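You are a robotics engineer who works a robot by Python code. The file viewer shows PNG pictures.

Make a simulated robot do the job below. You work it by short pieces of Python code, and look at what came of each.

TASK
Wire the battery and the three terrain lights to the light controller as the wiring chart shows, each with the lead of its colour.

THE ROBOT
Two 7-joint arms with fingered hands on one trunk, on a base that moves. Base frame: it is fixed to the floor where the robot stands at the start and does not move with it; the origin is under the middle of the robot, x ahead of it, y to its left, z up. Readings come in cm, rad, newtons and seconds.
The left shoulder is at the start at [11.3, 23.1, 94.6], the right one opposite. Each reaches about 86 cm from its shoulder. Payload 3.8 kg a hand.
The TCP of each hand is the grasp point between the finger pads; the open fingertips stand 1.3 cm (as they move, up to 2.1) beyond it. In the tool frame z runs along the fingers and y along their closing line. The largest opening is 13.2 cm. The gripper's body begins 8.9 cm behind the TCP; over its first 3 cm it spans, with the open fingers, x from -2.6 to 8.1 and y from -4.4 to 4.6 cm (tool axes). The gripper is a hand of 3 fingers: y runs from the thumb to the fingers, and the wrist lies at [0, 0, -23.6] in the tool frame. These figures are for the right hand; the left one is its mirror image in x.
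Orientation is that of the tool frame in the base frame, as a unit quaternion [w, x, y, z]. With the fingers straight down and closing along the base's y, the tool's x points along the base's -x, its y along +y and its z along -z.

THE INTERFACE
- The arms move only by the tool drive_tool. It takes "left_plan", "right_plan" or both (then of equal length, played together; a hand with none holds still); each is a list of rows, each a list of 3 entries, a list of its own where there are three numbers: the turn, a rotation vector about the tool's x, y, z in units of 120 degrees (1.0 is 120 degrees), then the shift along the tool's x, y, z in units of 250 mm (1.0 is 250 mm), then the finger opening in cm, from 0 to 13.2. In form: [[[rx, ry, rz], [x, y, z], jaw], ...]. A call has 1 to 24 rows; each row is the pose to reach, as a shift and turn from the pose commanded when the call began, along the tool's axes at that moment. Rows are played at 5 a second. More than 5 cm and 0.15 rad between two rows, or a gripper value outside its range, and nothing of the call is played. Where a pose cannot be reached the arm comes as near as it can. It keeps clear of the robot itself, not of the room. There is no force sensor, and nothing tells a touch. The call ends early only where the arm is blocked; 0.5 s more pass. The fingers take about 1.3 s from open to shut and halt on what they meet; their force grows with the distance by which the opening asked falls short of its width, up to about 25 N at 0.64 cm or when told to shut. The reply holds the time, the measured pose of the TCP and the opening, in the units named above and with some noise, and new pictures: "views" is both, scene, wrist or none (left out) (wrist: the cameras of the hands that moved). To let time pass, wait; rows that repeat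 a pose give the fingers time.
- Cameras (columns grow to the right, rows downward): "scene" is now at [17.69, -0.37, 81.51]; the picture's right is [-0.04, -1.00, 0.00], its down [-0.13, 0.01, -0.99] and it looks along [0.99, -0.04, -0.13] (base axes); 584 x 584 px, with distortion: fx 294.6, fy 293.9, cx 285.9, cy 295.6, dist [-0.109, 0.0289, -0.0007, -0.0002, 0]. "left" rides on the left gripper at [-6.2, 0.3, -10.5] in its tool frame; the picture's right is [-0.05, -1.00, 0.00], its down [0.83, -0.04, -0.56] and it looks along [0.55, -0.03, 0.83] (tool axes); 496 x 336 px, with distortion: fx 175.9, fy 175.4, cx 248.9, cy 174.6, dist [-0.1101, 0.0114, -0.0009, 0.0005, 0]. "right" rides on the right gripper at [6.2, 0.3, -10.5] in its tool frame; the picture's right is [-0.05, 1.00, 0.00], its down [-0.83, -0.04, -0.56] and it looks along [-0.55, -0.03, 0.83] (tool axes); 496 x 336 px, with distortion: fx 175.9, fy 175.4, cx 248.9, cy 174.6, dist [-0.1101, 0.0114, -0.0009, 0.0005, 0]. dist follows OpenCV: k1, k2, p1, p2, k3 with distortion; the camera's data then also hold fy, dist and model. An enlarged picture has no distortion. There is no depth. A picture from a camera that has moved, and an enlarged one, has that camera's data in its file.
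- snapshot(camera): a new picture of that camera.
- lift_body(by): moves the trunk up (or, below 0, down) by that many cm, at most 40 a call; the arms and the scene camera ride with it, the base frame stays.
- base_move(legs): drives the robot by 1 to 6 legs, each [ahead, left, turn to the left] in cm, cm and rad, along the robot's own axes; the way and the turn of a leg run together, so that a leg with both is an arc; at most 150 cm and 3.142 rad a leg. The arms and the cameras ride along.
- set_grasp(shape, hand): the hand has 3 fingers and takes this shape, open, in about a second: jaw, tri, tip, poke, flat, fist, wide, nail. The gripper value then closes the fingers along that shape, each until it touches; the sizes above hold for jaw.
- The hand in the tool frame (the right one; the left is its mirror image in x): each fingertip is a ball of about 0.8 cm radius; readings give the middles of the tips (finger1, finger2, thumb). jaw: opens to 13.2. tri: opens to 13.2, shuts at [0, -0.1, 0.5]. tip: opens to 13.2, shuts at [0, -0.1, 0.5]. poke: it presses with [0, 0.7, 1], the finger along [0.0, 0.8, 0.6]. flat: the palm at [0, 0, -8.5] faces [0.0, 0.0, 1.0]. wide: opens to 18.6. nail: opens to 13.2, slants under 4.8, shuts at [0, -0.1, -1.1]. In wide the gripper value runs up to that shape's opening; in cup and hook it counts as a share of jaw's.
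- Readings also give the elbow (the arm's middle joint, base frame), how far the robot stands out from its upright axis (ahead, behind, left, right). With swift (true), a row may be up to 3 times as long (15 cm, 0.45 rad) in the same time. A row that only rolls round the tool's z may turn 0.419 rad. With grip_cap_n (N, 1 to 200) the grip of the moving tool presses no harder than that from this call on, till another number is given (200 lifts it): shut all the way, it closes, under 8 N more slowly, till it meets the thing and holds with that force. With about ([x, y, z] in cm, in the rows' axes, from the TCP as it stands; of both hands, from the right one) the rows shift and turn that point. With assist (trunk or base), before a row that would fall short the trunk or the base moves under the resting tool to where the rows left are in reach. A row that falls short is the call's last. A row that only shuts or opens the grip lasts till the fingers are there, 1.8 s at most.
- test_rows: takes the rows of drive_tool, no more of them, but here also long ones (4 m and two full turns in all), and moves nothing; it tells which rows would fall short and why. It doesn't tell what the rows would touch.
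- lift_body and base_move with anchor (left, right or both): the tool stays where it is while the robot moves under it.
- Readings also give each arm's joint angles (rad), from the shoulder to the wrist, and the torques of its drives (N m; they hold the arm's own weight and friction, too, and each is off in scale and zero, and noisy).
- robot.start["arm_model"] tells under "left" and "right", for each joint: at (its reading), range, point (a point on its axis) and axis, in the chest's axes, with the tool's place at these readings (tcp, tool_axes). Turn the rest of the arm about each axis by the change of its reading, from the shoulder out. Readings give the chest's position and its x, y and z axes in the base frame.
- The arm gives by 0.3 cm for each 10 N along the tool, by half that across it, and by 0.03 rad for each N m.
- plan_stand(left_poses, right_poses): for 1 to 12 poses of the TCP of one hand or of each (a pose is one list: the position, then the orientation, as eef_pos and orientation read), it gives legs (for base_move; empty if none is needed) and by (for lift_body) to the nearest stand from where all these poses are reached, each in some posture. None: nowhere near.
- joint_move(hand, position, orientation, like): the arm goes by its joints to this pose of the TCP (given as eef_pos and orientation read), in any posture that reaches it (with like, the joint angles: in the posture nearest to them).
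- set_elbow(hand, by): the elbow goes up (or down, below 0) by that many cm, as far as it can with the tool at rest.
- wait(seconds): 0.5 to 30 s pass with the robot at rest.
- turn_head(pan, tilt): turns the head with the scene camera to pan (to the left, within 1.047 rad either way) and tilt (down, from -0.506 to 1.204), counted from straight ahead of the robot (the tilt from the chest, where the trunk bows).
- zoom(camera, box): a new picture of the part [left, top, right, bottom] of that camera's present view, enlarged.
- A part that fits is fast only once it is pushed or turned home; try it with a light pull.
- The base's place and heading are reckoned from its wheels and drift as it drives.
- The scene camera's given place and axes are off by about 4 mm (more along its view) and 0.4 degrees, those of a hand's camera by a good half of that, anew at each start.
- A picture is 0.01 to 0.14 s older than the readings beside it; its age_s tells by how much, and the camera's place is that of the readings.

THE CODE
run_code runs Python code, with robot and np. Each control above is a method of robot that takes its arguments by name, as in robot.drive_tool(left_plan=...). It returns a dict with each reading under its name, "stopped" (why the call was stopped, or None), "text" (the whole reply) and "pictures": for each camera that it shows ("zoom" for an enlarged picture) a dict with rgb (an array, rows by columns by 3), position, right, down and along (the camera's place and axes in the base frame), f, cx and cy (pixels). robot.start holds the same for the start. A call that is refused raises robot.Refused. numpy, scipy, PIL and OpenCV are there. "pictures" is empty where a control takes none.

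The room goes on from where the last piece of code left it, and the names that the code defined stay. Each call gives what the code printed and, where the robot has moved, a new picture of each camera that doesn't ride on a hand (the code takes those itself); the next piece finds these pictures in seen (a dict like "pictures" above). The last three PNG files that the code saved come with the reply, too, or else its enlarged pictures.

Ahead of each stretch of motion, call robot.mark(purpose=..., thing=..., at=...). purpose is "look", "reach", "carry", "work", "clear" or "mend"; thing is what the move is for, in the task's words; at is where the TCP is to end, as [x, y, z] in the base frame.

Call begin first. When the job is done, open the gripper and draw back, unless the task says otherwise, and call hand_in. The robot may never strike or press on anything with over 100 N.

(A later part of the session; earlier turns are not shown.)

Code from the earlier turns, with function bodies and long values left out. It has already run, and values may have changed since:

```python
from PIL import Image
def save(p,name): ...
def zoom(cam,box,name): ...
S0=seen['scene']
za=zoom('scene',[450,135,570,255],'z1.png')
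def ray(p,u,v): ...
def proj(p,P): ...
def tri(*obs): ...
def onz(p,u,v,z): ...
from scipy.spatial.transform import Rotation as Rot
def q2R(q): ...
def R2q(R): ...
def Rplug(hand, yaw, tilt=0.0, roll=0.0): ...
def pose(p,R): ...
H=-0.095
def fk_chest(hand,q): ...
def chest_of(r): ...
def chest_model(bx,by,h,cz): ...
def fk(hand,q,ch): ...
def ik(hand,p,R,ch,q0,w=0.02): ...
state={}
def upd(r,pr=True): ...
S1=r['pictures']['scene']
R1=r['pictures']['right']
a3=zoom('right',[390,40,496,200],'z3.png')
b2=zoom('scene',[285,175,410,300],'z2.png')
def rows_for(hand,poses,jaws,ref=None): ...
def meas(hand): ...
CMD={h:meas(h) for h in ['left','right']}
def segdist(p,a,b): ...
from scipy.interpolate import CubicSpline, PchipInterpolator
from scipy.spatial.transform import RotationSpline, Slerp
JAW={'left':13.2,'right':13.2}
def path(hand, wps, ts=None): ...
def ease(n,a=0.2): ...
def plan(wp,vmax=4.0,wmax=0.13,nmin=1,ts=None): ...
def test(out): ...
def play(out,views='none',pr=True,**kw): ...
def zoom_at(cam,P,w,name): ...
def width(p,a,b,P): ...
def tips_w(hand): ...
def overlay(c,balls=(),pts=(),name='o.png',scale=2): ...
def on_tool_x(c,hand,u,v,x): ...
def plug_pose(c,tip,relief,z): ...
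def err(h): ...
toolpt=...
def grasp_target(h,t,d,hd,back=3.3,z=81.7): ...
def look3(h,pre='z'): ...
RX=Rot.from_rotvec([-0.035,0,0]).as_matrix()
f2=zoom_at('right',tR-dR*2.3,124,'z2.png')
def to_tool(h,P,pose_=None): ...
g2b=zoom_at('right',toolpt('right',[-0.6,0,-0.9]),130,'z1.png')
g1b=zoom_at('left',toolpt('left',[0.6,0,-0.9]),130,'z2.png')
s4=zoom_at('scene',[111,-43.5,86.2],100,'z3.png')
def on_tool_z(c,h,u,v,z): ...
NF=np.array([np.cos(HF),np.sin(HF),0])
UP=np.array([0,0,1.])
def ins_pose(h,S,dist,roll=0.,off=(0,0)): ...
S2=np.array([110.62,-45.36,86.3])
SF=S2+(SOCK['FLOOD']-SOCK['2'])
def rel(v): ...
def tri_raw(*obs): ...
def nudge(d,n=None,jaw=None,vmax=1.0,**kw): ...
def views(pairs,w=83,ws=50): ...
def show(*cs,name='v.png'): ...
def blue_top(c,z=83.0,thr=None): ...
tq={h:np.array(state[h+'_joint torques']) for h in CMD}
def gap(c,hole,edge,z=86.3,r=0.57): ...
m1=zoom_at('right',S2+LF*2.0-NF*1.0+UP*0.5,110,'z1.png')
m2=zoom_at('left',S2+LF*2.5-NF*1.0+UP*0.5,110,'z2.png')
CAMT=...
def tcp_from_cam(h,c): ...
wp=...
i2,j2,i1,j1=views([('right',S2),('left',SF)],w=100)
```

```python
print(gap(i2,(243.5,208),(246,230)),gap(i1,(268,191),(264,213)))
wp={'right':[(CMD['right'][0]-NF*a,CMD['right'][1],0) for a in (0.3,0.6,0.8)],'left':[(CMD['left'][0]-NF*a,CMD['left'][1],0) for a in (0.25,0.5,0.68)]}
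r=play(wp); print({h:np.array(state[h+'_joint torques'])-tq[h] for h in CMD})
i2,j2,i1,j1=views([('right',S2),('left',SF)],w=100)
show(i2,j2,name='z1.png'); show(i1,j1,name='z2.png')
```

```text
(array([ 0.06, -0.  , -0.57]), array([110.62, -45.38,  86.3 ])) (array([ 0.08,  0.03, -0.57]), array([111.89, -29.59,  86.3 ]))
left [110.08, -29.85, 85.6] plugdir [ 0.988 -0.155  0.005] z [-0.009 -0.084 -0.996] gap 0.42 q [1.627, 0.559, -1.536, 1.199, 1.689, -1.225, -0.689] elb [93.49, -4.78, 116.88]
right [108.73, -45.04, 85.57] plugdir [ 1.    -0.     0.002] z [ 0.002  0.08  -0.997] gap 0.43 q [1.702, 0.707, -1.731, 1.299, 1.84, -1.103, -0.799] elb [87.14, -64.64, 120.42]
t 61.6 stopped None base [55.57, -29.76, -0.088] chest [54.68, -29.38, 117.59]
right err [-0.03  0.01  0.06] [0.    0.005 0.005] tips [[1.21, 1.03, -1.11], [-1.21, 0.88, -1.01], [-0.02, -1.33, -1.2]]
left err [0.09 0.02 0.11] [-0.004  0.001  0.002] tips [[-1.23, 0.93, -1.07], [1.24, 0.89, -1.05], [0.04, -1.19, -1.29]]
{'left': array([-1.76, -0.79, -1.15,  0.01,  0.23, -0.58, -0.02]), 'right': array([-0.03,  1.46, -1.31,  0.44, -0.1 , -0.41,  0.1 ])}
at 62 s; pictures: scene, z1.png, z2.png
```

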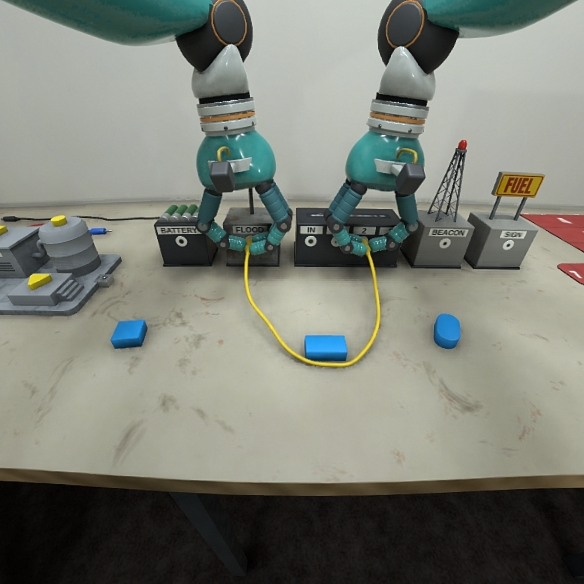

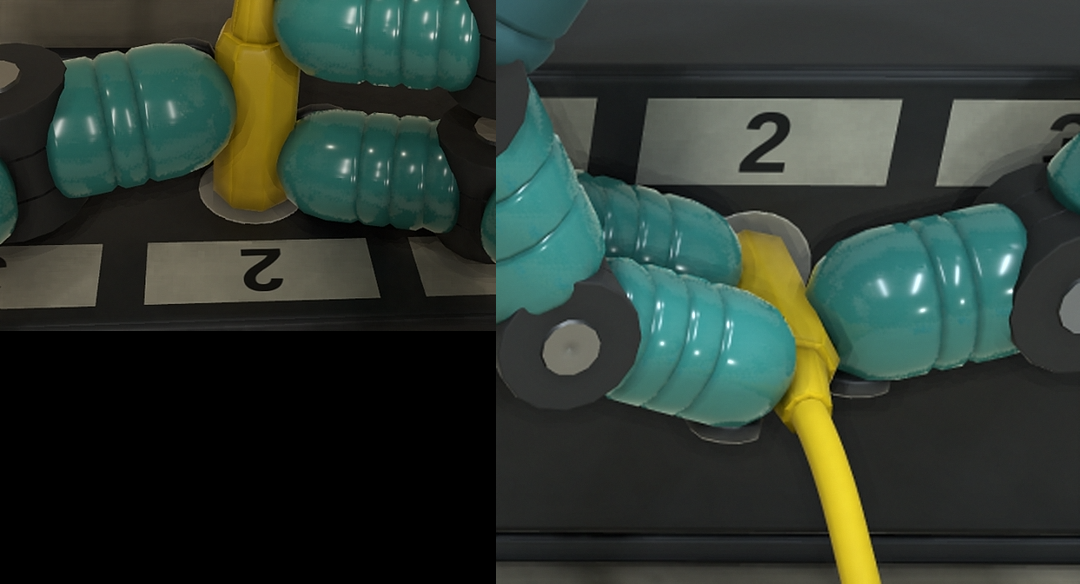

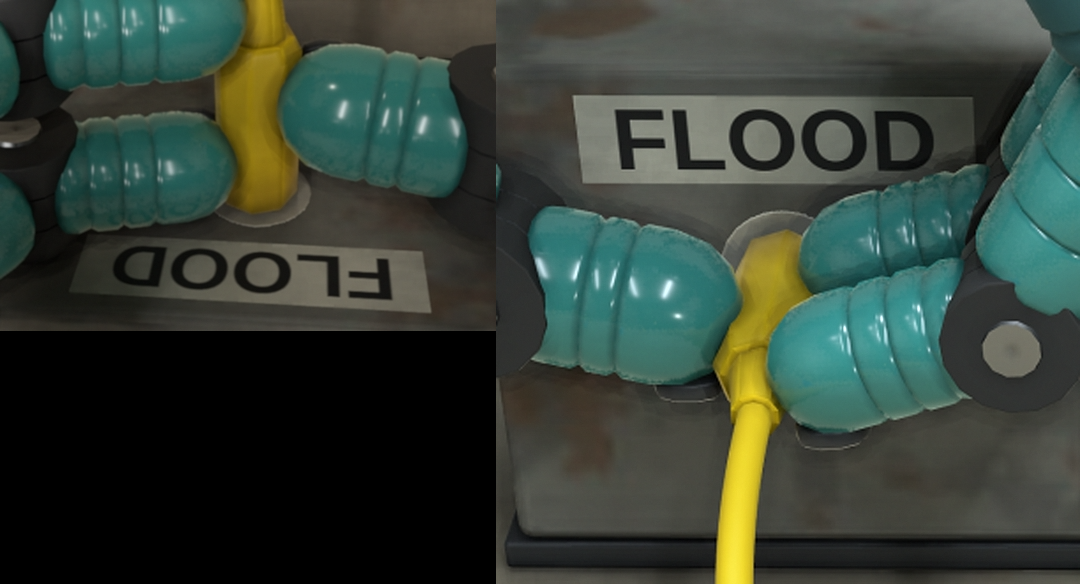

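```python
robot.mark(purpose='clear',thing='yellow lead',at=[102,-52,108])
pl,Rl=CMD['left']; pr_,Rr=CMD['right']
out={'left':[(pl+NF*0.1,Rl,2.4),(pl+NF*0.1,Rl,2.4)],'right':[(pr_+NF*0.1,Rr,2.4),(pr_+NF*0.1,Rr,2.4)]}
r=play(out); 
out=plan({'left':[(pl-NF*0.6+UP*2,Rl,2.4),(pl-NF*2+UP*10,Rl,2.4),([107,-24,106],Rplug('left',-0.3),2.4)],'right':[(pr_-NF*0.6+UP*2,Rr,2.4),(pr_-NF*2+UP*10,Rr,2.4),([103,-50,106],Rplug('right',0.0),2.4)]},vmax=3.0)
r=play(out,views='wrist')
n1=zoom_at('left',SF-NF*1,83,'z1.png'); n2=zoom_at('right',S2-NF*1,83,'z2.png'); n3=zoom('scene',[230,215,400,385],'z3.png')
```

```text
left [110.05, -29.92, 85.64] plugdir [ 0.988 -0.155  0.007] z [-0.007 -0.084 -0.996] gap 2.0 q [1.625, 0.557, -1.534, 1.19, 1.693, -1.229, -0.696] elb [93.26, -4.71, 117.09]
right [108.62, -45.17, 85.66] plugdir [ 1.    -0.002  0.002] z [ 0.002  0.08  -0.997] gap 2.06 q [1.702, 0.707, -1.73, 1.293, 1.841, -1.107, -0.801] elb [87.17, -64.34, 120.56]
t 62.6 stopped None base [55.56, -29.76, -0.088] chest [54.67, -29.39, 117.59]
left err [-0.04 -0.04  0.15] [-0.004 -0.001  0.002] tips [[-1.13, 2.06, -1.1], [1.22, 1.85, -1.06], [0.07, -2.1, -1.15]]
right err [-0.24 -0.11  0.15] [0.    0.005 0.003] tips [[1.16, 2.05, -1.1], [-1.17, 1.9, -1.07], [0.06, -2.15, -1.17]]
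left [106.72, -24.08, 105.92] plugdir [ 0.955 -0.297 -0.001] z [ 0.001  0.004 -1.   ] gap 2.39 q [1.909, 0.836, -1.424, 1.463, 1.861, -1.574, -0.761] elb [91.04, 1.44, 128.66]
right [103.06, -50.13, 106.05] plugdir [ 1.     0.006 -0.006] z [-0.006 -0.002 -1.   ] gap 2.38 q [2.032, 1.025, -1.656, 1.604, 1.983, -1.447, -0.738] elb [81.18, -70.36, 132.24]
t 65.1 stopped None base [55.56, -29.76, -0.088] chest [54.69, -29.48, 117.77]
left err [-0.28 -0.08 -0.08] [ 0.004 -0.001 -0.001] tips [[-1.13, 2.06, -1.1], [1.16, 2.01, -1.11], [0.07, -2.1, -1.15]]
right err [ 0.06 -0.13  0.05] [-0.002  0.006  0.006] tips [[1.16, 2.05, -1.1], [-1.12, 1.99, -1.11], [0.06, -2.15, -1.17]]
at 65 s; pictures: scene, z1.png, z2.png, z3.png
```

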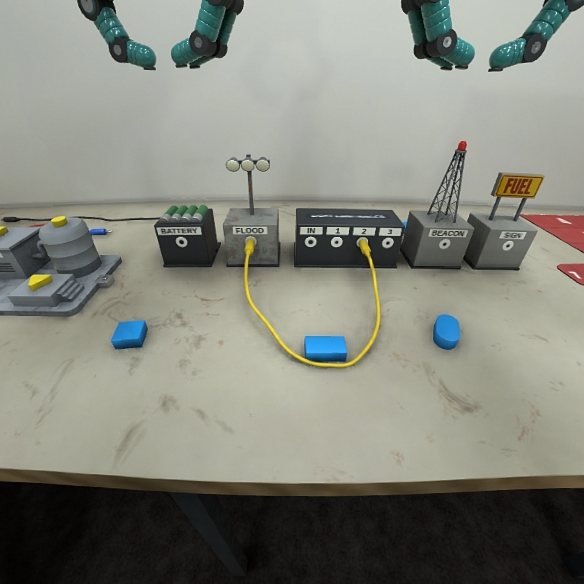

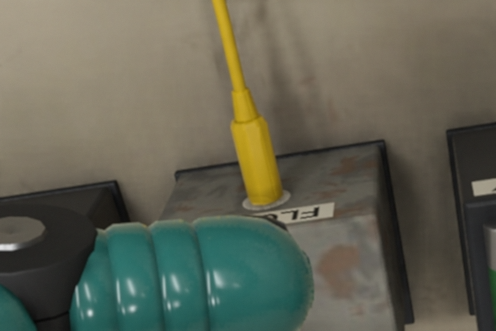

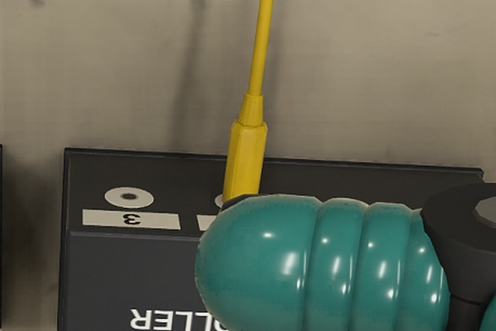

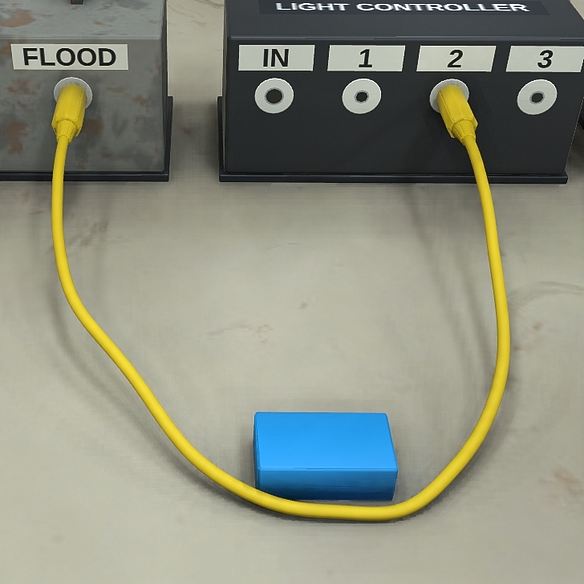

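```python
def quad(c,pts,z=83.1):
    P=np.array([onz(c,u,v,z)[:2] for u,v in pts]); d=(P[1]-P[0])+(P[2]-P[3]); 
    return P.mean(0).round(2),round(float(np.degrees(np.arctan2(d[1],d[0]))),1),np.linalg.norm(P[1]-P[0]).round(2),np.linalg.norm(P[2]-P[1]).round(2)
print('now',quad(n3,[(257,412),(386,414),(397,470),(259,470)]))
print('orig',quad(S1,[(280+(u+.5)/5-.5,310+(v+.5)/5-.5) for u,v in [(122,196),(297,135),(357,210),(178,280)]]))
FAR={'blue':[127.8,-0.3,81.5],'red':[133.0,10.9,81.5],'black':[133.8,-18.4,81.5]}
for n,p in FAR.items():
    for hand in ['left','right']:
        r=robot.plan_stand(**{hand+'_poses':[pose(p,Rplug(hand,-np.pi/2+H))]}); print(n,hand,r['legs'],r['by'])
r=robot.plan_stand(left_poses=[pose(p,Rplug('left',-np.pi/2+H)) for p in FAR.values()]); print('all',r['text'])
for x in (120,125,130,135):
    r=robot.plan_stand(left_poses=[pose([x,-8,86],Rplug('left',H))],right_poses=[pose([x-4,-54,86],Rplug('right',H))]); print(x,r['text'])
```

```text
now (array([ 94.86, -37.01]), -95.8, np.float64(3.9), np.float64(2.23))
orig (array([ 93.93, -37.  ]), -70.5, np.float64(3.98), np.float64(2.22))
blue left [[15.0, -15.0, 0.0], [0.0, 0.0, -0.262]] -10.0
blue right [[0.0, 15.0, 0.0], [0.0, 0.0, 1.047]] -20.0
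red left [[0.0, 30.0, 0.0], [0.0, 0.0, -1.047]] -10.0
red right [[0.0, 37.5, 0.0], [0.0, 0.0, 1.047]] -20.0
black left [[15.0, -15.0, 0.0], [0.0, 0.0, -0.262]] -10.0
black right [[0.0, 15.0, 0.0], [0.0, 0.0, 1.047]] -20.0
all legs: [[0.0, 22.5, 0.0], [0.0, 0.0, -1.047]]
by: -10.0
120 legs: [[15.0, -15.0, 0.0]]
by: 0.0
125 legs: [[15.0, -15.0, 0.0]]
by: -10.0
130 legs: [[15.0, -15.0, 0.0]]
by: -10.0
135 legs: [[15.0, -15.0, 0.0]]
by: -10.0
at 65 s; pictures: scene
```

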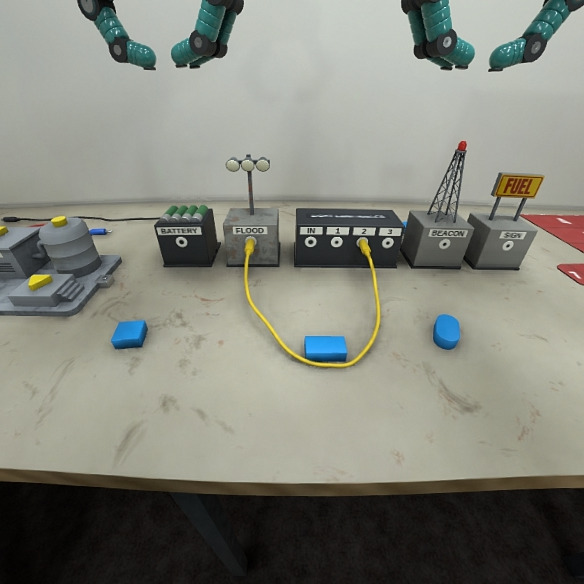

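```python
for n,a,b in [('TL',(66,108),(88,131)),('TR',(470,111),(-1,-1)),('BL',(117,458),(123,65))]:
    if b[0]>0: print(n,tri((za,*a),(R1,*b)))
print('base corners',onz(za,90,548,82),onz(za,482,522,82))
print('card stand',onz(a3,313,142,82),onz(a3,253,234,82),onz(a3,335,232,82),tri((a3,439,287),(S0,124,154)))
c=chest_model(65,-43,-0.5,117.6); qL=np.array(state['left_joint angles'])
for n,p in FAR.items():
    q,e1,e2=ik('left',np.array(p),Rplug('left',-np.pi/2+H),c,qL); pts=fk('left',q,c)[2]; print(n,q.round(2),e1,e2,'sh',pts[1].round(0),'el',pts[3].round(0))
Rfw=Rot.from_rotvec([0,-1.2,0]).as_matrix()@Rplug('left',-np.pi/2+H)
q,e1,e2=ik('left',np.array([126,-4,134.]),Rfw,c,q); print(q.round(2),e1,fk('left',q,c)[2][3].round(0))
```

```text
TL (array([ 93.51, -80.58, 109.61]), [0.07, 0.07])
BL (array([ 82.77, -81.95,  87.59]), [0.34, 0.34])
base corners [ 80.17 -78.18  82.  ] [  76.66 -111.9    82.  ]
card stand [104.81  17.68  82.  ] [123.62  15.46  82.  ] [125.69  33.7   82.  ] (array([119.49,  15.05, 108.18]), [0.11, 0.11])
blue [ 0.3   1.48 -0.39  1.18  1.58 -1.28 -3.  ] 0.49 0.021 sh [ 78. -23. 117.] el [ 99.   2. 114.]
red [ 0.37  1.53 -0.58  1.03  1.58 -1.13 -3.  ] 5.12 0.213 sh [ 78. -23. 117.] el [ 99.   2. 115.]
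black [ 1.22  1.34 -1.47  1.09  1.83 -1.14 -2.77] 0.0 0.0 sh [ 79. -24. 118.] el [108.  -9. 117.]
[ 1.68  2.49 -1.09  1.97  1.5  -0.91 -2.65] 0.0 [ 79.   7. 130.]
at 65 s; pictures: none, as the robot has not moved
```

```python
qR=np.array(state['right_joint angles'])
for stand in [(66,-3,0.5),(66,6,0.65)]:
    c=chest_model(*stand,117.6); print(stand)
    for n,p in FAR.items():
        q,e1,e2=ik('right',np.array(p),Rplug('right',-np.pi/2+H),c,qR); pts=fk('right',q,c)[2]; print(n,q.round(2),e1,e2,'sh',pts[1].round(0),'el',pts[3].round(0))
    for p,a in [([127,-3,100],0.3),([126,-5,118],0.8),([124,-7,135],1.2),([108,-12,137],1.0)]:
        Rf=Rot.from_rotvec([0,-a,0]).as_matrix()@Rplug('right',-np.pi/2+H)
        q,e1,e2=ik('right',np.array(p,float),Rf,c,q); print(' ',p,q.round(2),e1,e2,fk('right',q,c)[2][3].round(0))
def Rhang(hand,phi,down=np.array([0,0,-1.])):
    z=np.array([np.cos(phi),np.sin(phi),0]); x=down if hand=='left' else -down
    z=z-x*(z@x); z/=np.linalg.norm(z)
    return np.column_stack([x,np.cross(z,x),z])
c=chest_model(56,-45,-0.09,117.6); qL=np.array(state['left_joint angles'])
for phi in (-1.66,-1.4,-1.1):
    q=qL.copy(); q,_,_=ik('left',np.array([98,-31,110.]),Rplug('left',-0.2),c,q)
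    sl=Slerp([0,1],Rot.from_matrix([Rplug('left',-0.2),Rhang('left',phi)]))
    for s in np.linspace(0,1,13):
        q,e1,e2=ik('left',np.array([98,-31-12*s,110-10*s]),sl(s).as_matrix(),c,q,w=0.3)
        if round(s*12)%4==0: print(phi,round(s,2),q.round(2),e1,e2,fk('left',q,c)[2][3].round(0))
```

```text
(66, -3, 0.5)
blue [ 1.72  0.88 -2.04  1.25  2.   -0.95  1.13] 0.0 0.0 sh [ 81. -22. 119.] el [113. -20. 122.]
red [ 1.54  0.32 -1.55  0.19  1.82 -1.31  0.76] 0.7 0.018 sh [ 81. -22. 119.] el [107.  -5. 112.]
black [ 1.59  1.19 -2.02  1.16  2.06 -0.96  0.71] 0.0 0.0 sh [ 81. -22. 119.] el [112. -31. 121.]
  [127, -3, 100] [ 2.08  1.23 -1.98  1.77  1.64 -1.13  1.5 ] 0.0 0.0 [109. -29. 132.]
  [126, -5, 118] [ 2.4   1.4  -1.91  2.09  1.31 -1.41  1.73] 0.0 0.0 [104. -34. 138.]
  [124, -7, 135] [ 2.66  1.46 -1.83  2.13  1.14 -1.61  1.64] 0.0 0.0 [101. -37. 140.]
  [108, -12, 137] [ 2.97  1.51 -1.65  2.26  1.71 -1.93  1.7 ] 0.0 0.0 [ 96. -40. 142.]
(66, 6, 0.65)
blue [ 1.67  1.35 -2.08  1.58  1.84 -0.86  1.16] 0.0 0.0 sh [ 83. -11. 119.] el [114. -19. 124.]
red [ 1.64  0.99 -2.02  1.1   2.07 -0.98  1.02] 0.0 0.0 sh [ 83. -11. 119.] el [115.  -8. 120.]
black [ 1.52  1.56 -2.11  1.3   2.12 -0.86  0.53] 0.0 0.0 sh [ 83. -11. 119.] el [111. -26. 123.]
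  [127, -3, 100] [ 1.93  1.76 -1.84  2.03  1.5  -1.24  1.41] 0.0 0.0 [108. -29. 129.]
  [126, -5, 118] [ 2.17  1.95 -1.58  2.32  1.26 -1.57  1.5 ] 0.0 0.0 [103. -34. 129.]
  [124, -7, 135] [ 2.38  1.94 -1.36  2.32  1.14 -1.79  1.34] 0.0 0.0 [103. -34. 131.]
  [108, -12, 137] [ 1.35  2.43  0.01  2.27  1.94 -1.77  1.31] 0.0 0.0 [ 87. -38. 135.]
-1.66 0.0 [ 1.96  1.22 -1.37  1.94  1.97 -1.6  -0.53] 0.0 0.0 [ 86.  -4. 132.]
-1.66 0.33 [ 1.73  1.21 -1.36  1.71  2.35 -1.42 -0.42] 0.0 0.0 [ 87.  -3. 126.]
-1.66 0.67 [ 1.41  1.23 -1.32  1.68  2.75 -1.13 -0.36] 0.0 0.0 [ 86.   0. 119.]
-1.66 1.0 [ 0.78  1.07 -0.86  1.81  2.86 -0.76 -0.2 ] 0.0 0.0 [ 80.   2. 105.]
-1.4 0.0 [ 1.96  1.22 -1.37  1.94  1.97 -1.6  -0.53] 0.0 0.0 [ 86.  -4. 132.]
-1.4 0.33 [ 1.71  1.28 -1.35  1.78  2.35 -1.32 -0.38] 0.0 0.0 [ 85.  -1. 126.]
-1.4 0.67 [ 1.35  1.34 -1.29  1.85  2.76 -0.88 -0.35] 0.0 0.0 [ 83.   3. 120.]
-1.4 1.0 [ 0.61  1.11 -0.77  2.04  2.86 -0.4  -0.24] 0.0 0.0 [ 76.   4. 104.]
-1.1 0.0 [ 1.96  1.22 -1.37  1.94  1.97 -1.6  -0.53] 0.0 0.0 [ 86.  -4. 132.]
-1.1 0.33 [ 1.69  1.35 -1.34  1.87  2.33 -1.2  -0.33] 0.0 0.0 [ 84.   1. 126.]
-1.1 0.67 [ 1.26  1.45 -1.26  2.05  2.76 -0.58 -0.34] 0.0 0.0 [ 80.   5. 120.]
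-1.1 1.0 [ 0.45  1.07 -0.71  2.26  2.84  0.05 -0.33] 0.0 0.0 [ 73.   4. 101.]
at 65 s; pictures: none, as the robot has not moved
```

```python
def base_now(): return np.array(state['robot x, y, heading'],float)
def Rz(a): return Rot.from_rotvec([0,0,a]).as_matrix()
def pre_pose(p,R,stand):
    # pose now that becomes (p,R) once the base is at stand
    b=base_now(); M=Rz(b[2]-stand[2]); return np.array([b[0],b[1],0])+M@(np.array(p,float)-[stand[0],stand[1],0]),M@R
def leg_to(stand):
    b=base_now(); th=stand[2]-b[2]; d=Rz(-b[2]-th/2)@np.array([stand[0]-b[0],stand[1]-b[1],0]); k=np.sinc(th/2/np.pi)
    return [float(d[0]/k),float(d[1]/k),float(th)]
def drive(stand):
    r=upd(robot.base_move(legs=[leg_to(stand)]))
    for h in CMD: CMD[h]=meas(h)
    return r
standB=(66,-1,0.52)
robot.mark(purpose='reach',thing='blue lead, right plug',at=[127.8,-0.3,81.5])
pR=pre_pose([123,-5,106],Rplug('right',-np.pi/2+H),standB); pLw=pre_pose([95,31,114],Rplug('left',0.35),standB); print(pR[0],pLw[0],leg_to(standB))
out=plan({'right':[(*pR,2.3)],'left':[(*pLw,2.4)]},vmax=4,wmax=0.14)
if test(out):
    r=play(out)
```

```text
[100.06  -65.603 106.   ] [ 97.642 -20.06  114.   ] [16.61612046582725, 26.256704116791155, 0.608]
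21 rows: every row is in reach
left fingertips at the last pose, as now bent (base frame): [[96.0, -21.7, 115.1], [98.3, -22.3, 115.1], [98.2, -18.0, 115.2]]
right fingertips at the last pose, as now bent (base frame): [[102.3, -66.0, 107.1], [100.8, -67.9, 107.1], [98.4, -64.3, 107.2]]
left [97.77, -20.06, 114.09] plugdir [ 0.967 -0.256  0.   ] z [ 0. -0. -1.] gap 2.39 q [2.039, 1.077, -1.34, 1.805, 2.026, -1.67, -0.546] elb [86.77, 7.37, 133.31]
right [100.02, -65.68, 105.91] plugdir [-0.647 -0.763  0.006] z [-0.005 -0.004 -1.   ] gap 2.38 q [2.155, 1.354, -1.953, 1.662, 2.021, -1.384, 1.201] elb [72.89, -77.38, 133.96]
t 69.7 stopped None base [55.56, -29.76, -0.088] chest [54.66, -29.47, 117.78]
right err [-0.04 -0.08 -0.09] [-0.004  0.005 -0.   ] tips [[1.1, 1.99, -1.02], [-1.12, 1.99, -1.11], [0.06, -2.15, -1.17]]
left err [0.13 0.   0.09] [-0.     0.    -0.001] tips [[-1.13, 2.06, -1.1], [1.16, 2.01, -1.11], [0.07, -2.1, -1.15]]
at 70 s; pictures: scene
```

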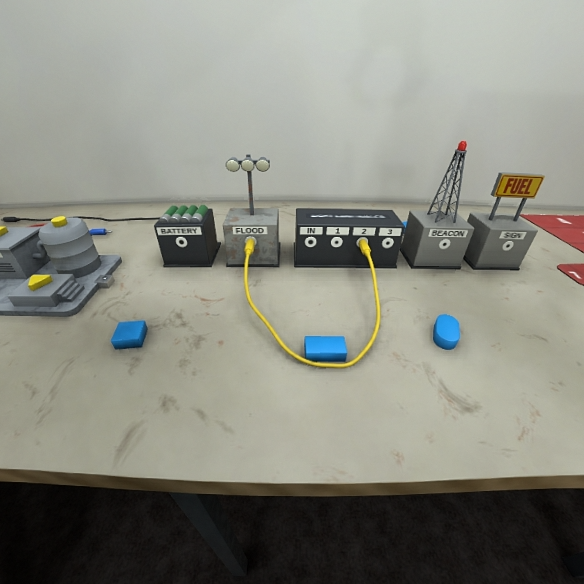

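```python
r=drive(standB)
RB=robot.snapshot(camera='right')['pictures']['right']; Image.fromarray(RB['rgb']).resize((992,672),Image.LANCZOS).save('z1.png')
p1=zoom_at('right',[128,-0.5,82.4],83,'z2.png'); p2=zoom_at('right',[133,10,82.4],83,'z3.png')
```

```text
left [99.94, -8.58, 114.03] plugdir [ 0.993 -0.118 -0.002] z [-0.002  0.002 -1.   ] gap 2.39 q [2.039, 1.077, -1.34, 1.805, 2.026, -1.67, -0.546] elb [85.3, 17.04, 133.53]
right [108.48, -53.33, 105.93] plugdir [-0.534 -0.846  0.004] z [-0.004 -0.002 -1.   ] gap 2.38 q [2.155, 1.354, -1.953, 1.663, 2.023, -1.384, 1.199] elb [83.43, -68.45, 133.55]
t 74.3 stopped stopped in leg 1: the robot was blocked (the scanner: something stands in the base's way); the commanded pose is now the measured one base [59.27, -23.64, 0.05] chest [58.43, -23.7, 117.66]
at 74 s; pictures: scene, z1.png, z2.png, z3.png
```

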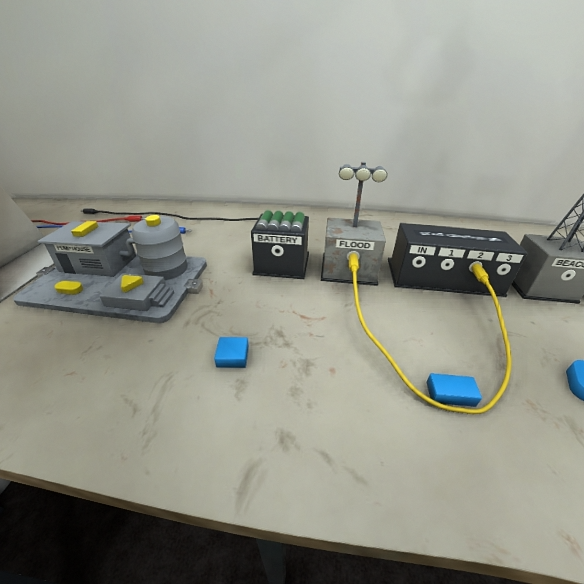

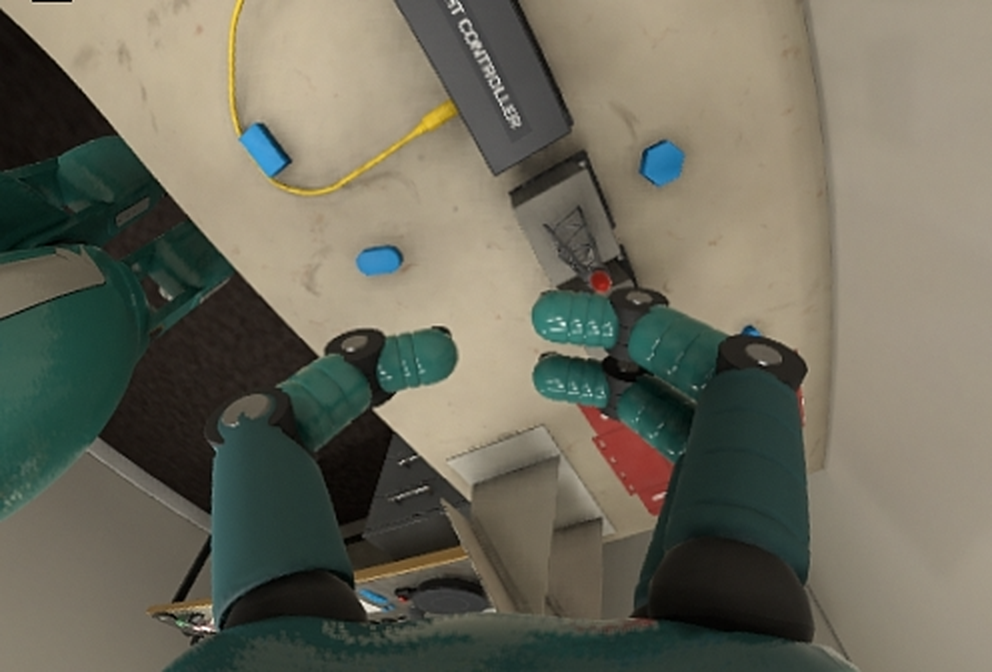

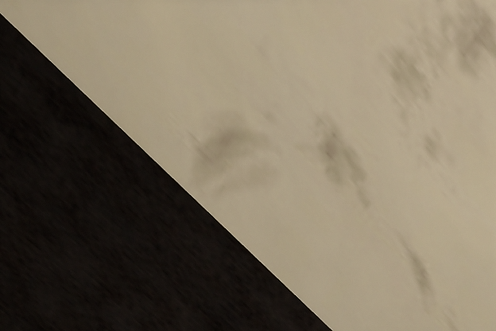

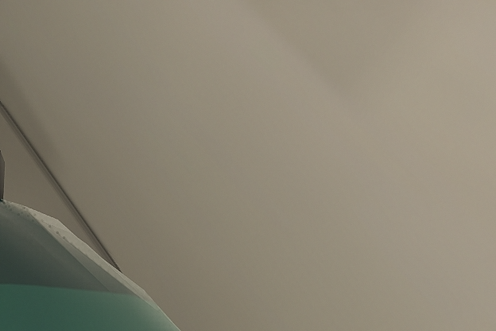

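```python
SS=robot.start['pictures']['scene']
print('mid leg',onz(SS,344,533,0),onz(S0,277,463,0),'corner',onz(SS,160,560,0),onz(S0,131,518,0),'left table legs',onz(SS,33,546,0),onz(SS,66,510,0))
for n,p in FAR.items():
    r=robot.plan_stand(right_poses=[pose(p,Rplug('right',-np.pi/2+H))]); b=base_now(); l=np.array(r['legs'])
    print(n,r['legs'],r['by'],(np.array([b[0],b[1],0])+Rz(b[2])@[l[0,0],l[0,1],0])[:2].round(1),round(b[2]+l[:,2].sum(),2))
for p in ([138,-5,84],[141,-10,84],[138,5,84],[144,-20,84]):
    r=robot.plan_stand(right_poses=[pose(p,Rplug('right',-np.pi/2+H))]); b=base_now()
    if r['legs']: l=np.array(r['legs']); print(p,r['legs'],r['by'],(np.array([b[0],b[1],0])+Rz(b[2])@[l[0,0],l[0,1],0])[:2].round(1),round(b[2]+l[:,2].sum(),2))
    else: print(p,r['text'])
```

```text
mid leg [ 88.53 -20.53   0.  ] [ 88.28 -20.51   0.  ] corner [81.7  31.47  0.  ] [81.75 31.98 -0.  ] left table legs [85.77 69.43  0.  ] [97.5 68.5  0. ]
blue [[0.0, 22.5, 0.0], [0.0, 0.0, 0.524]] -20.0 [58.1 -1.2] 0.57
red [[0.0, 30.0, 0.0], [0.0, 0.0, 1.047]] -20.0 [57.8  6.3] 1.1
black [[0.0, 15.0, 0.0], [0.0, 0.0, 1.047]] -10.0 [58.5 -8.7] 1.1
[138, -5, 84] [[0.0, 15.0, 0.0], [0.0, 0.0, 1.047]] -10.0 [58.5 -8.7] 1.1
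[141, -10, 84] [[0.0, 15.0, 0.0], [0.0, 0.0, 1.047]] -10.0 [58.5 -8.7] 1.1
[138, 5, 84] [[0.0, 22.5, 0.0], [0.0, 0.0, 1.047]] -10.0 [58.1 -1.2] 1.1
[144, -20, 84] legs: None
by: None
at 74 s; pictures: scene
```

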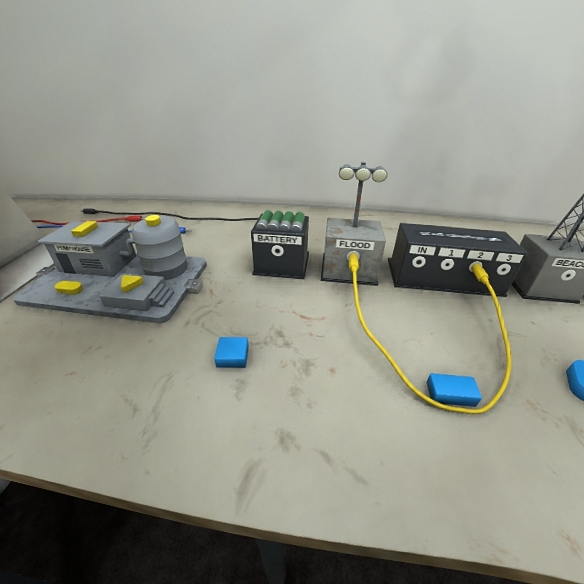

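```python
def legs_via(stands):
    b=base_now(); L=[]
    for s in stands:
        th=s[2]-b[2]; d=Rz(-b[2]-th/2)@np.array([s[0]-b[0],s[1]-b[1],0]); k=np.sinc(th/2/np.pi)
        L.append([float(d[0]/k),float(d[1]/k),float(th)]); b=np.array(s,float)
    return L
def drive(*stands):
    r=upd(robot.base_move(legs=legs_via(stands)))
    for h in CMD: CMD[h]=meas(h)
    return r
robot.mark(purpose='reach',thing='blue lead, right plug',at=[127.8,-0.3,81.5])
r=drive((56.8,-14,0.25),(61,-0.5,0.56))
RB=robot.snapshot(camera='right')['pictures']['right']; Image.fromarray(RB['rgb']).resize((992,672),Image.LANCZOS).save('z1.png')
p1=zoom_at('right',[128,-0.5,82.4],83,'z2.png'); p2=zoom_at('scene',[130,3,82.4],100,'z3.png')
```

```text
left [89.08, 32.19, 114.1] plugdir [0.925 0.379 0.   ] z [-0.     0.002 -1.   ] gap 2.39 q [2.039, 1.077, -1.34, 1.805, 2.026, -1.67, -0.546] elb [63.61, 47.67, 133.19]
right [118.28, -2.91, 105.94] plugdir [-0.052 -0.999 -0.001] z [-0.001  0.001 -1.   ] gap 2.38 q [2.155, 1.354, -1.953, 1.663, 2.023, -1.384, 1.199] elb [103.87, -28.26, 133.85]
t 77.7 stopped None base [61.38, -0.69, 0.562] chest [60.27, -1.25, 117.72]
at 78 s; pictures: scene, z1.png, z2.png, z3.png
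```

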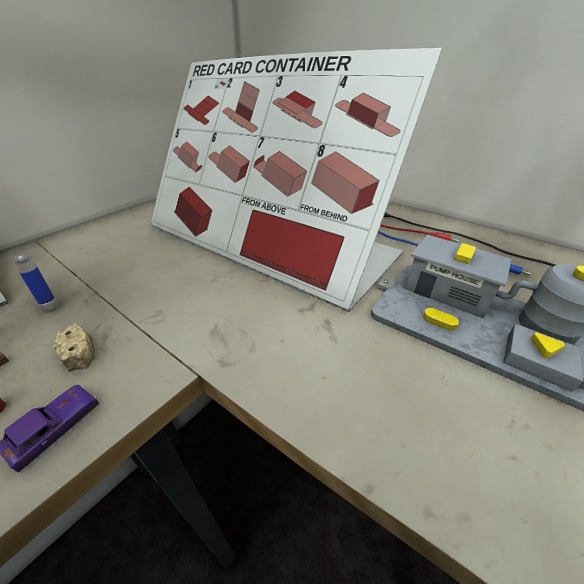

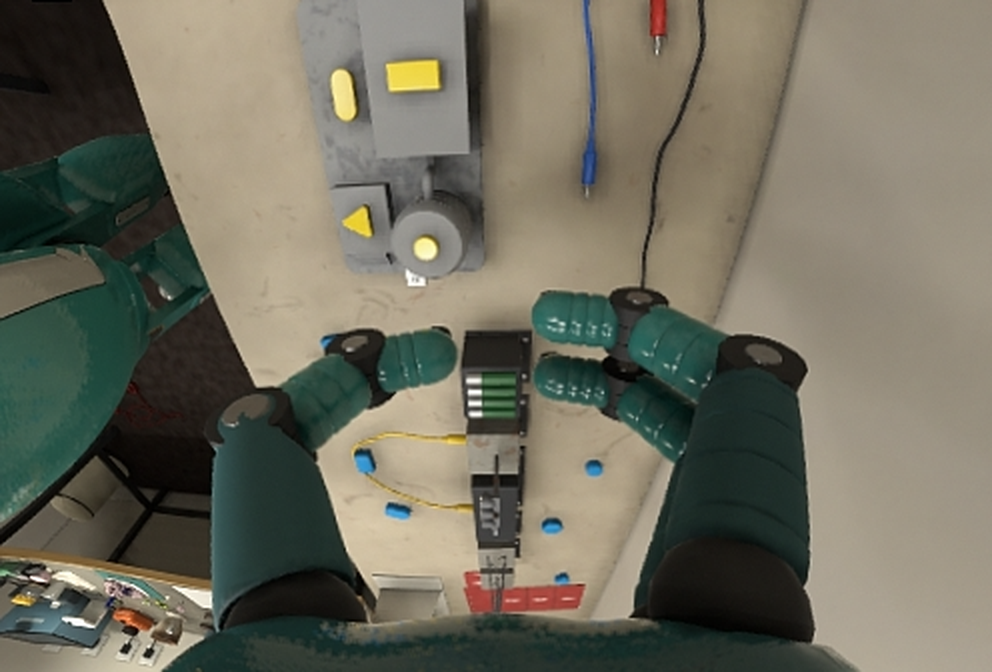

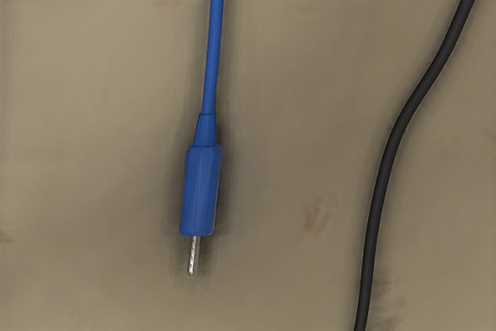

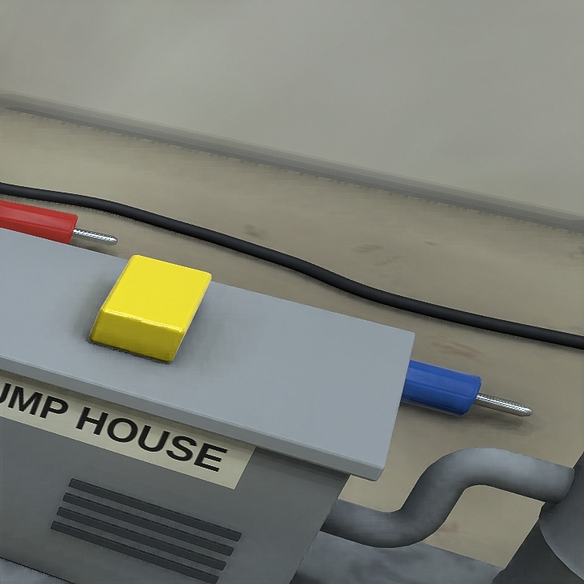

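```python
print('ref contact TCP from camera',tcp_from_cam('right',f2)[0])
tB,dB,hB,lB=plug_pose(p1,(191,275),(207,114),82.45); print(tB,hB,lB,tri((p1,191,275),(p2,531,412)))
g=tB-dB*3.3; R=Rplug('right',hB)@RX
out=plan({'right':[([g[0]-1.5,g[1]-0.5,93],Rplug('right',hB),2.3),([g[0],g[1],83.4],R,2.3)]},vmax=3.2)
if test(out):
    r=play(out); tq=np.array(state['right_joint torques']); print(tq)
    e2=zoom_at('right',tB-dB*2.3,124,'z2.png'); print(tcp_from_cam('right',e2)[0])
```

```text
ref contact TCP from camera [ 89.37  -22.369  81.615]
[126.64  -3.45  82.45] -1.641385916613769 4.962358310319802 (array([126.71,  -3.42,  82.18]), [0.08, 0.08])
10 rows: every row is in reach
right fingertips at the last pose, as now bent (base frame): [[128.8, 0.8, 84.5], [128.7, -1.6, 84.5], [124.8, -0.1, 84.5]]
left [89.15, 32.16, 114.04] plugdir [ 0.925  0.379 -0.002] z [-0.002  0.002 -1.   ] gap 2.39 q [2.039, 1.077, -1.34, 1.805, 2.026, -1.67, -0.546] elb [63.61, 47.67, 133.19]
right [126.85, -0.24, 83.36] plugdir [-0.075 -0.997  0.006] z [ 0.035 -0.008 -0.999] gap 2.38 q [1.669, 1.005, -1.97, 1.208, 1.953, -0.998, 1.042] elb [108.71, -19.4, 121.44]
t 80.6 stopped None base [61.38, -0.68, 0.562] chest [60.21, -1.12, 117.66]
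right err [-0.02 -0.08 -0.04] [-0.006 -0.    -0.004] tips [[1.1, 1.99, -1.02], [-1.12, 1.99, -1.11], [0.09, -2.1, -1.21]]
[16.03  6.15  5.47 -1.88 -0.2   0.05  0.08]
[126.775  -0.033  83.179]
at 81 s; pictures: scene, z2.png
```

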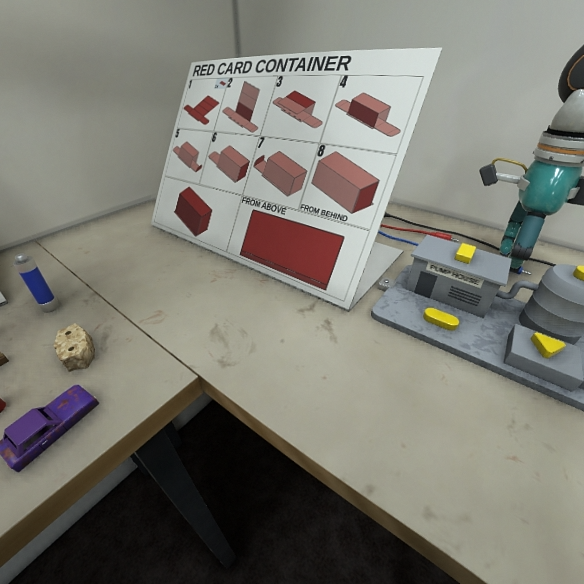

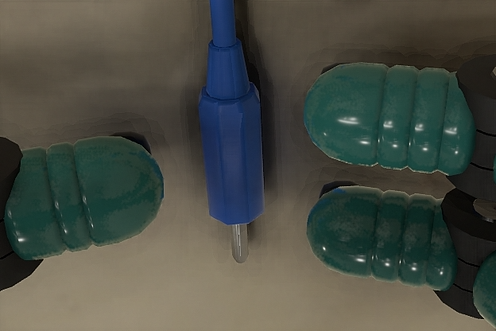

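```python
def plug_in_tool(h,c,tip,relf,z=82.45):
    p,R=tcp_from_cam(h,c); a=onz(c,*tip,z); b=onz(c,*relf,z); return p,R,a,b,R.T@(a-p),R.T@(b-p)
p,R_,a,b,at,bt=plug_in_tool('right',f2,(239,253),(224,24)); print('ref',at,bt,np.linalg.norm(a-b),width(f2,(199,140),(266,138),onz(f2,232,139,82.45)))
REF=at.copy()
p,R_,a,b,at,bt=plug_in_tool('right',e2,(240,262),(225,43)); print('now',at,bt,np.linalg.norm(a-b),width(e2,(202.5,150),(262,148),onz(e2,232,149,82.45)))
d=(a-b)/np.linalg.norm(a-b); hd=np.arctan2(d[1],d[0]); print(hd,np.arctan2(-R_[1,0],-R_[0,0]))
```

```text
ref [-3.576 -0.204 -0.843] [ 1.474 -0.183 -0.842] 5.050158413356953 1.1821199162717684
now [-3.598 -0.199  0.726] [ 1.505 -0.199  0.722] 5.10343021898017 1.1582990986521022
-1.64336024771085 -1.6432637463472124
at 81 s; pictures: none, as the robot has not moved
```

```python
p=CMD['right'][0].copy(); p[2]=81.55
r=play(plan({'right':[(p,CMD['right'][1],2.3)]},vmax=0.8)); print(np.array(state['right_joint torques'])-tq)
f4=zoom_at('right',tB-dB*2.3,124,'z2.png'); print(tcp_from_cam('right',f4)[0])
```

```text
left [89.05, 32.23, 113.98] plugdir [0.925 0.379 0.   ] z [ 0.  0. -1.] gap 2.39 q [2.039, 1.077, -1.34, 1.805, 2.026, -1.67, -0.546] elb [63.61, 47.67, 133.19]
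right [126.82, -0.31, 81.53] plugdir [-0.072 -0.997  0.004] z [ 0.034 -0.007 -0.999] gap 2.43 q [1.632, 0.984, -1.962, 1.18, 1.948, -0.979, 1.031] elb [108.86, -19.18, 120.24]
t 81.6 stopped None base [61.38, -0.68, 0.562] chest [60.4, -1.2, 117.69]
right err [-0.05 -0.15 -0.02] [-0.004  0.001 -0.002] tips [[1.1, 1.99, -1.02], [-1.12, 1.99, -1.11], [0.0, -1.95, -1.25]]
[-1.88 -0.6  -0.6  -0.49 -0.08  0.04 -0.06]
[126.746  -0.089  81.614]
at 82 s; pictures: scene, z2.png
```

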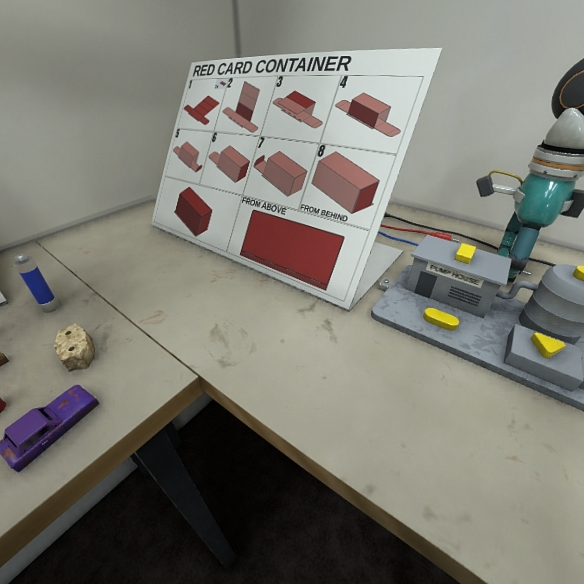

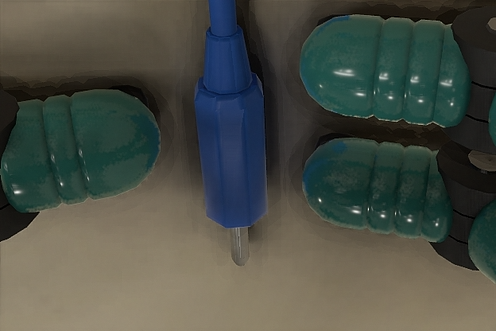

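```python
r=play({'right':[(CMD['right'][0],CMD['right'][1],0.0)]},grip_cap_n=5,pr=False); print(state['right_finger_gap'])
robot.mark(purpose='carry',thing='blue lead',at=[126.8,-0.2,85])
out={'right':[(CMD['right'][0]+[0,0,z],CMD['right'][1],0) for z in [0.3,0.9,1.7,2.5,3.3]]}
r=play(out)
h2=zoom_at('right',toolpt('right',[-1,0,-0.7]),124,'z2.png')
```

```text
0.78
left [89.15, 32.22, 114.02] plugdir [0.925 0.379 0.   ] z [-0.     0.002 -1.   ] gap 2.39 q [2.037, 1.077, -1.342, 1.805, 2.026, -1.67, -0.546] elb [63.61, 47.67, 133.19]
right [126.86, -0.38, 84.77] plugdir [-0.072 -0.997  0.004] z [ 0.034 -0.007 -0.999] gap 0.59 q [1.698, 1.021, -1.977, 1.225, 1.962, -1.018, 1.042] elb [108.62, -19.97, 122.63]
t 84.3 stopped None base [61.38, -0.68, 0.562] chest [60.31, -1.19, 117.73]
right err [-0.01 -0.22 -0.08] [-0.004  0.001 -0.002] tips [[1.26, 0.98, -0.98], [-1.26, 0.95, -1.14], [0.09, -1.33, -1.25]]
at 84 s; pictures: scene, z2.png
```

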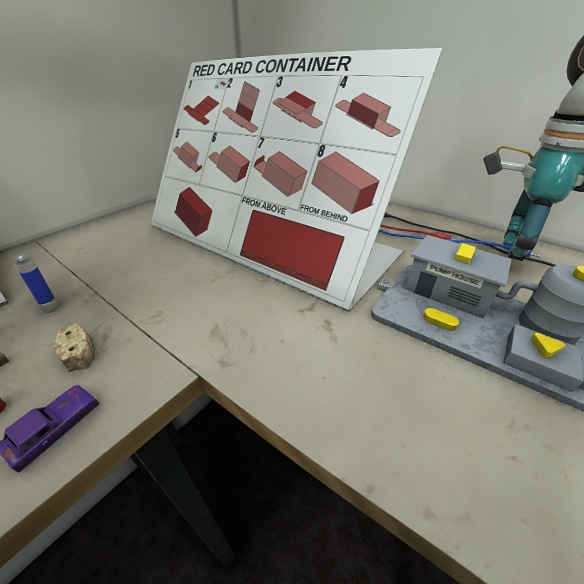

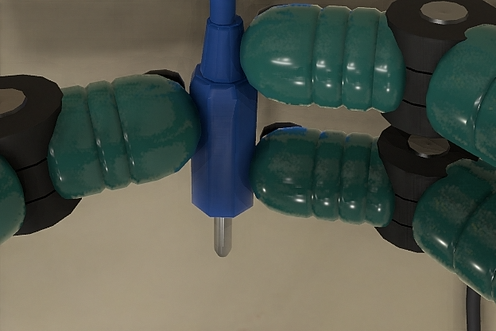

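```python
def test_more(wps,h):
    # test a continuation, without moving
    rows=rows_for(h,[w[:2] for w in wps],[w[2] for w in wps]); print(robot.test_rows(**{h+'_plan':rows})['text'])
W=[([127.5,-2,97],Rplug('right',-1.45,0.35),0),([128,-2,114],Rplug('right',-0.9,0.85),0),([128,0,128],Rplug('right',-0.2,1.2),0),([125.5,0,139],Rplug('right',0.2,1.3),0)]
W2=[([113,3,141],Rplug('right',0.45,1.3),0),([101,10,141],Rplug('right',0.7,1.3),0)]
test_more(W+W2,'right')
out=plan({'right':W},vmax=2.6,wmax=0.11)
robot.mark(purpose='carry',thing='blue lead',at=[125.5,0,139])
if test(out):
    r=play(out,views='wrist'); save(r['pictures']['right'],'z1.png')
```

```text
every row is in reach
right fingertips at the last pose, as now bent (base frame): [[99.5, 10.2, 140.1], [99.9, 10.5, 142.4], [101.1, 8.4, 141.3]]
Traceback (most recent call last):
  File "code62", line 8, in <module>
    out=plan({'right':W},vmax=2.6,wmax=0.11)
  File "code16", line 20, in plan
    ss=ease(n) if n>2 else np.arange(1,n+1)/n; out={h:[f(s) for s in ss] for h,f in fs.items()}; ok=True
                                                       ~^^^
  File "code16", line 13, in <lambda>
    return lambda s:(fp(s),fr(min(max(s,0),1)).as_matrix(),float(np.interp(s,t,J)))
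                           ~~^^^^^^^^^^^^^^^^^
ValueError: Interpolation times must be within the range [0.0, 0.9999999999999998], both inclusive.
at 84 s; pictures: scene
```

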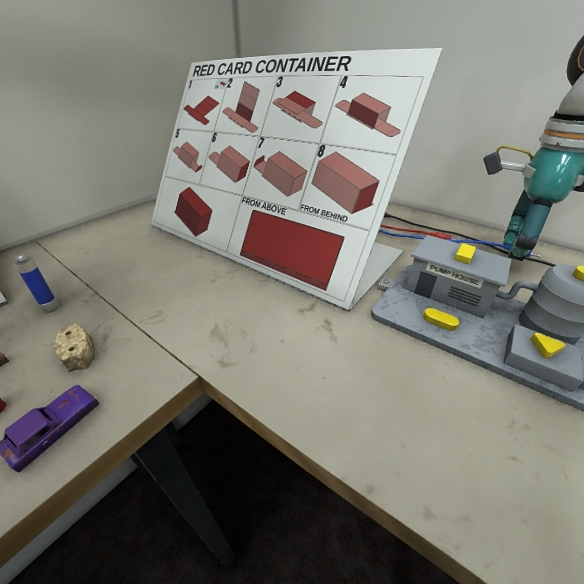

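```python
def path(hand,wps,ts=None):
    P=[CMD[hand][0]]+[np.array(w[0],float) for w in wps]; Rs=[CMD[hand][1]]+[w[1] for w in wps]; J=[JAW[hand]]+[w[2] for w in wps]
    if ts is None:
        d=[max(np.linalg.norm(P[i+1]-P[i]),25*Rot.from_matrix(Rs[i].T@Rs[i+1]).magnitude(),1e-3) for i in range(len(wps))]
        t=np.r_[0,np.cumsum(d)]/sum(d)
    else: t=np.r_[0.,ts]
    t[-1]=1.0
    fp=PchipInterpolator(t,np.array(P)); fr=Slerp(t,Rot.from_matrix(np.array(Rs)))
    return lambda s:(fp(s),fr(min(max(s,0),1)).as_matrix(),float(np.interp(s,t,J)))
out=plan({'right':W},vmax=2.6,wmax=0.12)
robot.mark(purpose='carry',thing='blue lead',at=[125.5,0,139])
if test(out):
    r=play(out,views='wrist'); save(r['pictures']['right'],'z1.png')
```

```text
29 rows: every row is in reach
right fingertips at the last pose, as now bent (base frame): [[124.1, 0.9, 138.1], [124.6, 1.0, 140.4], [124.7, -1.5, 139.3]]
left [89.17, 32.22, 114.01] plugdir [ 0.925  0.379 -0.002] z [-0.002  0.002 -1.   ] gap 2.39 q [2.04, 1.079, -1.34, 1.805, 2.026, -1.67, -0.545] elb [63.91, 47.99, 133.36]
right [125.63, 0.08, 139.2] plugdir [0.266 0.058 0.962] z [ 0.943  0.194 -0.272] gap 0.59 q [2.641, 1.482, -1.897, 1.946, 1.035, -1.309, -0.222] elb [97.9, -33.25, 139.5]
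t 91.0 stopped None base [61.38, -0.68, 0.562] chest [60.47, -1.16, 117.62]
right err [0.13 0.08 0.2 ] [-0.004  0.004  0.004] tips [[1.24, 0.89, -1.11], [-1.22, 0.98, -1.01], [0.09, -1.33, -1.25]]
at 91 s; pictures: scene, z1.png
```

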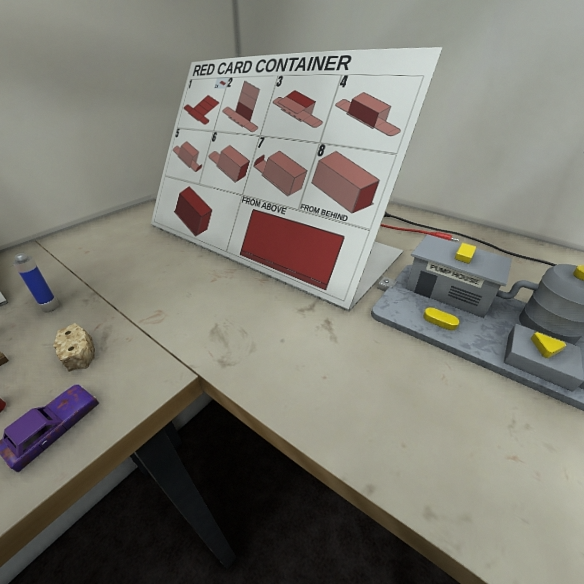

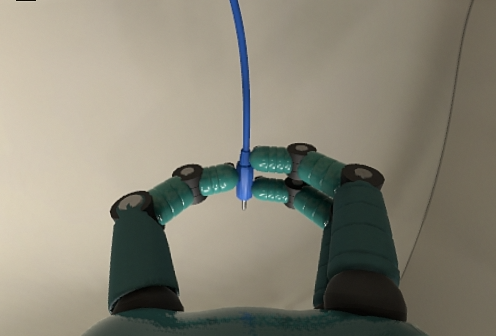

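```python
import time
ims=[]
for i in range(4):
    rr=robot.snapshot(camera='scene'); s=rr['pictures']['scene']; ims.append(s['rgb'][0:300,380:584]); print(rr.get('taken'))
print(proj(s,[124,0,95]),proj(s,[124,0,110]))
Image.fromarray(np.hstack(ims)).save('z1.png')
l=robot.snapshot(camera='left')['pictures']['left']; Image.fromarray(l['rgb']).resize((992,672),Image.LANCZOS).save('z2.png'); print(proj(l,[124,0,95]))
```

```text
[552.12  188.122] [660.934   6.523]
[ 70.382 189.123]
at 95 s; pictures: z1.png, z2.png
```

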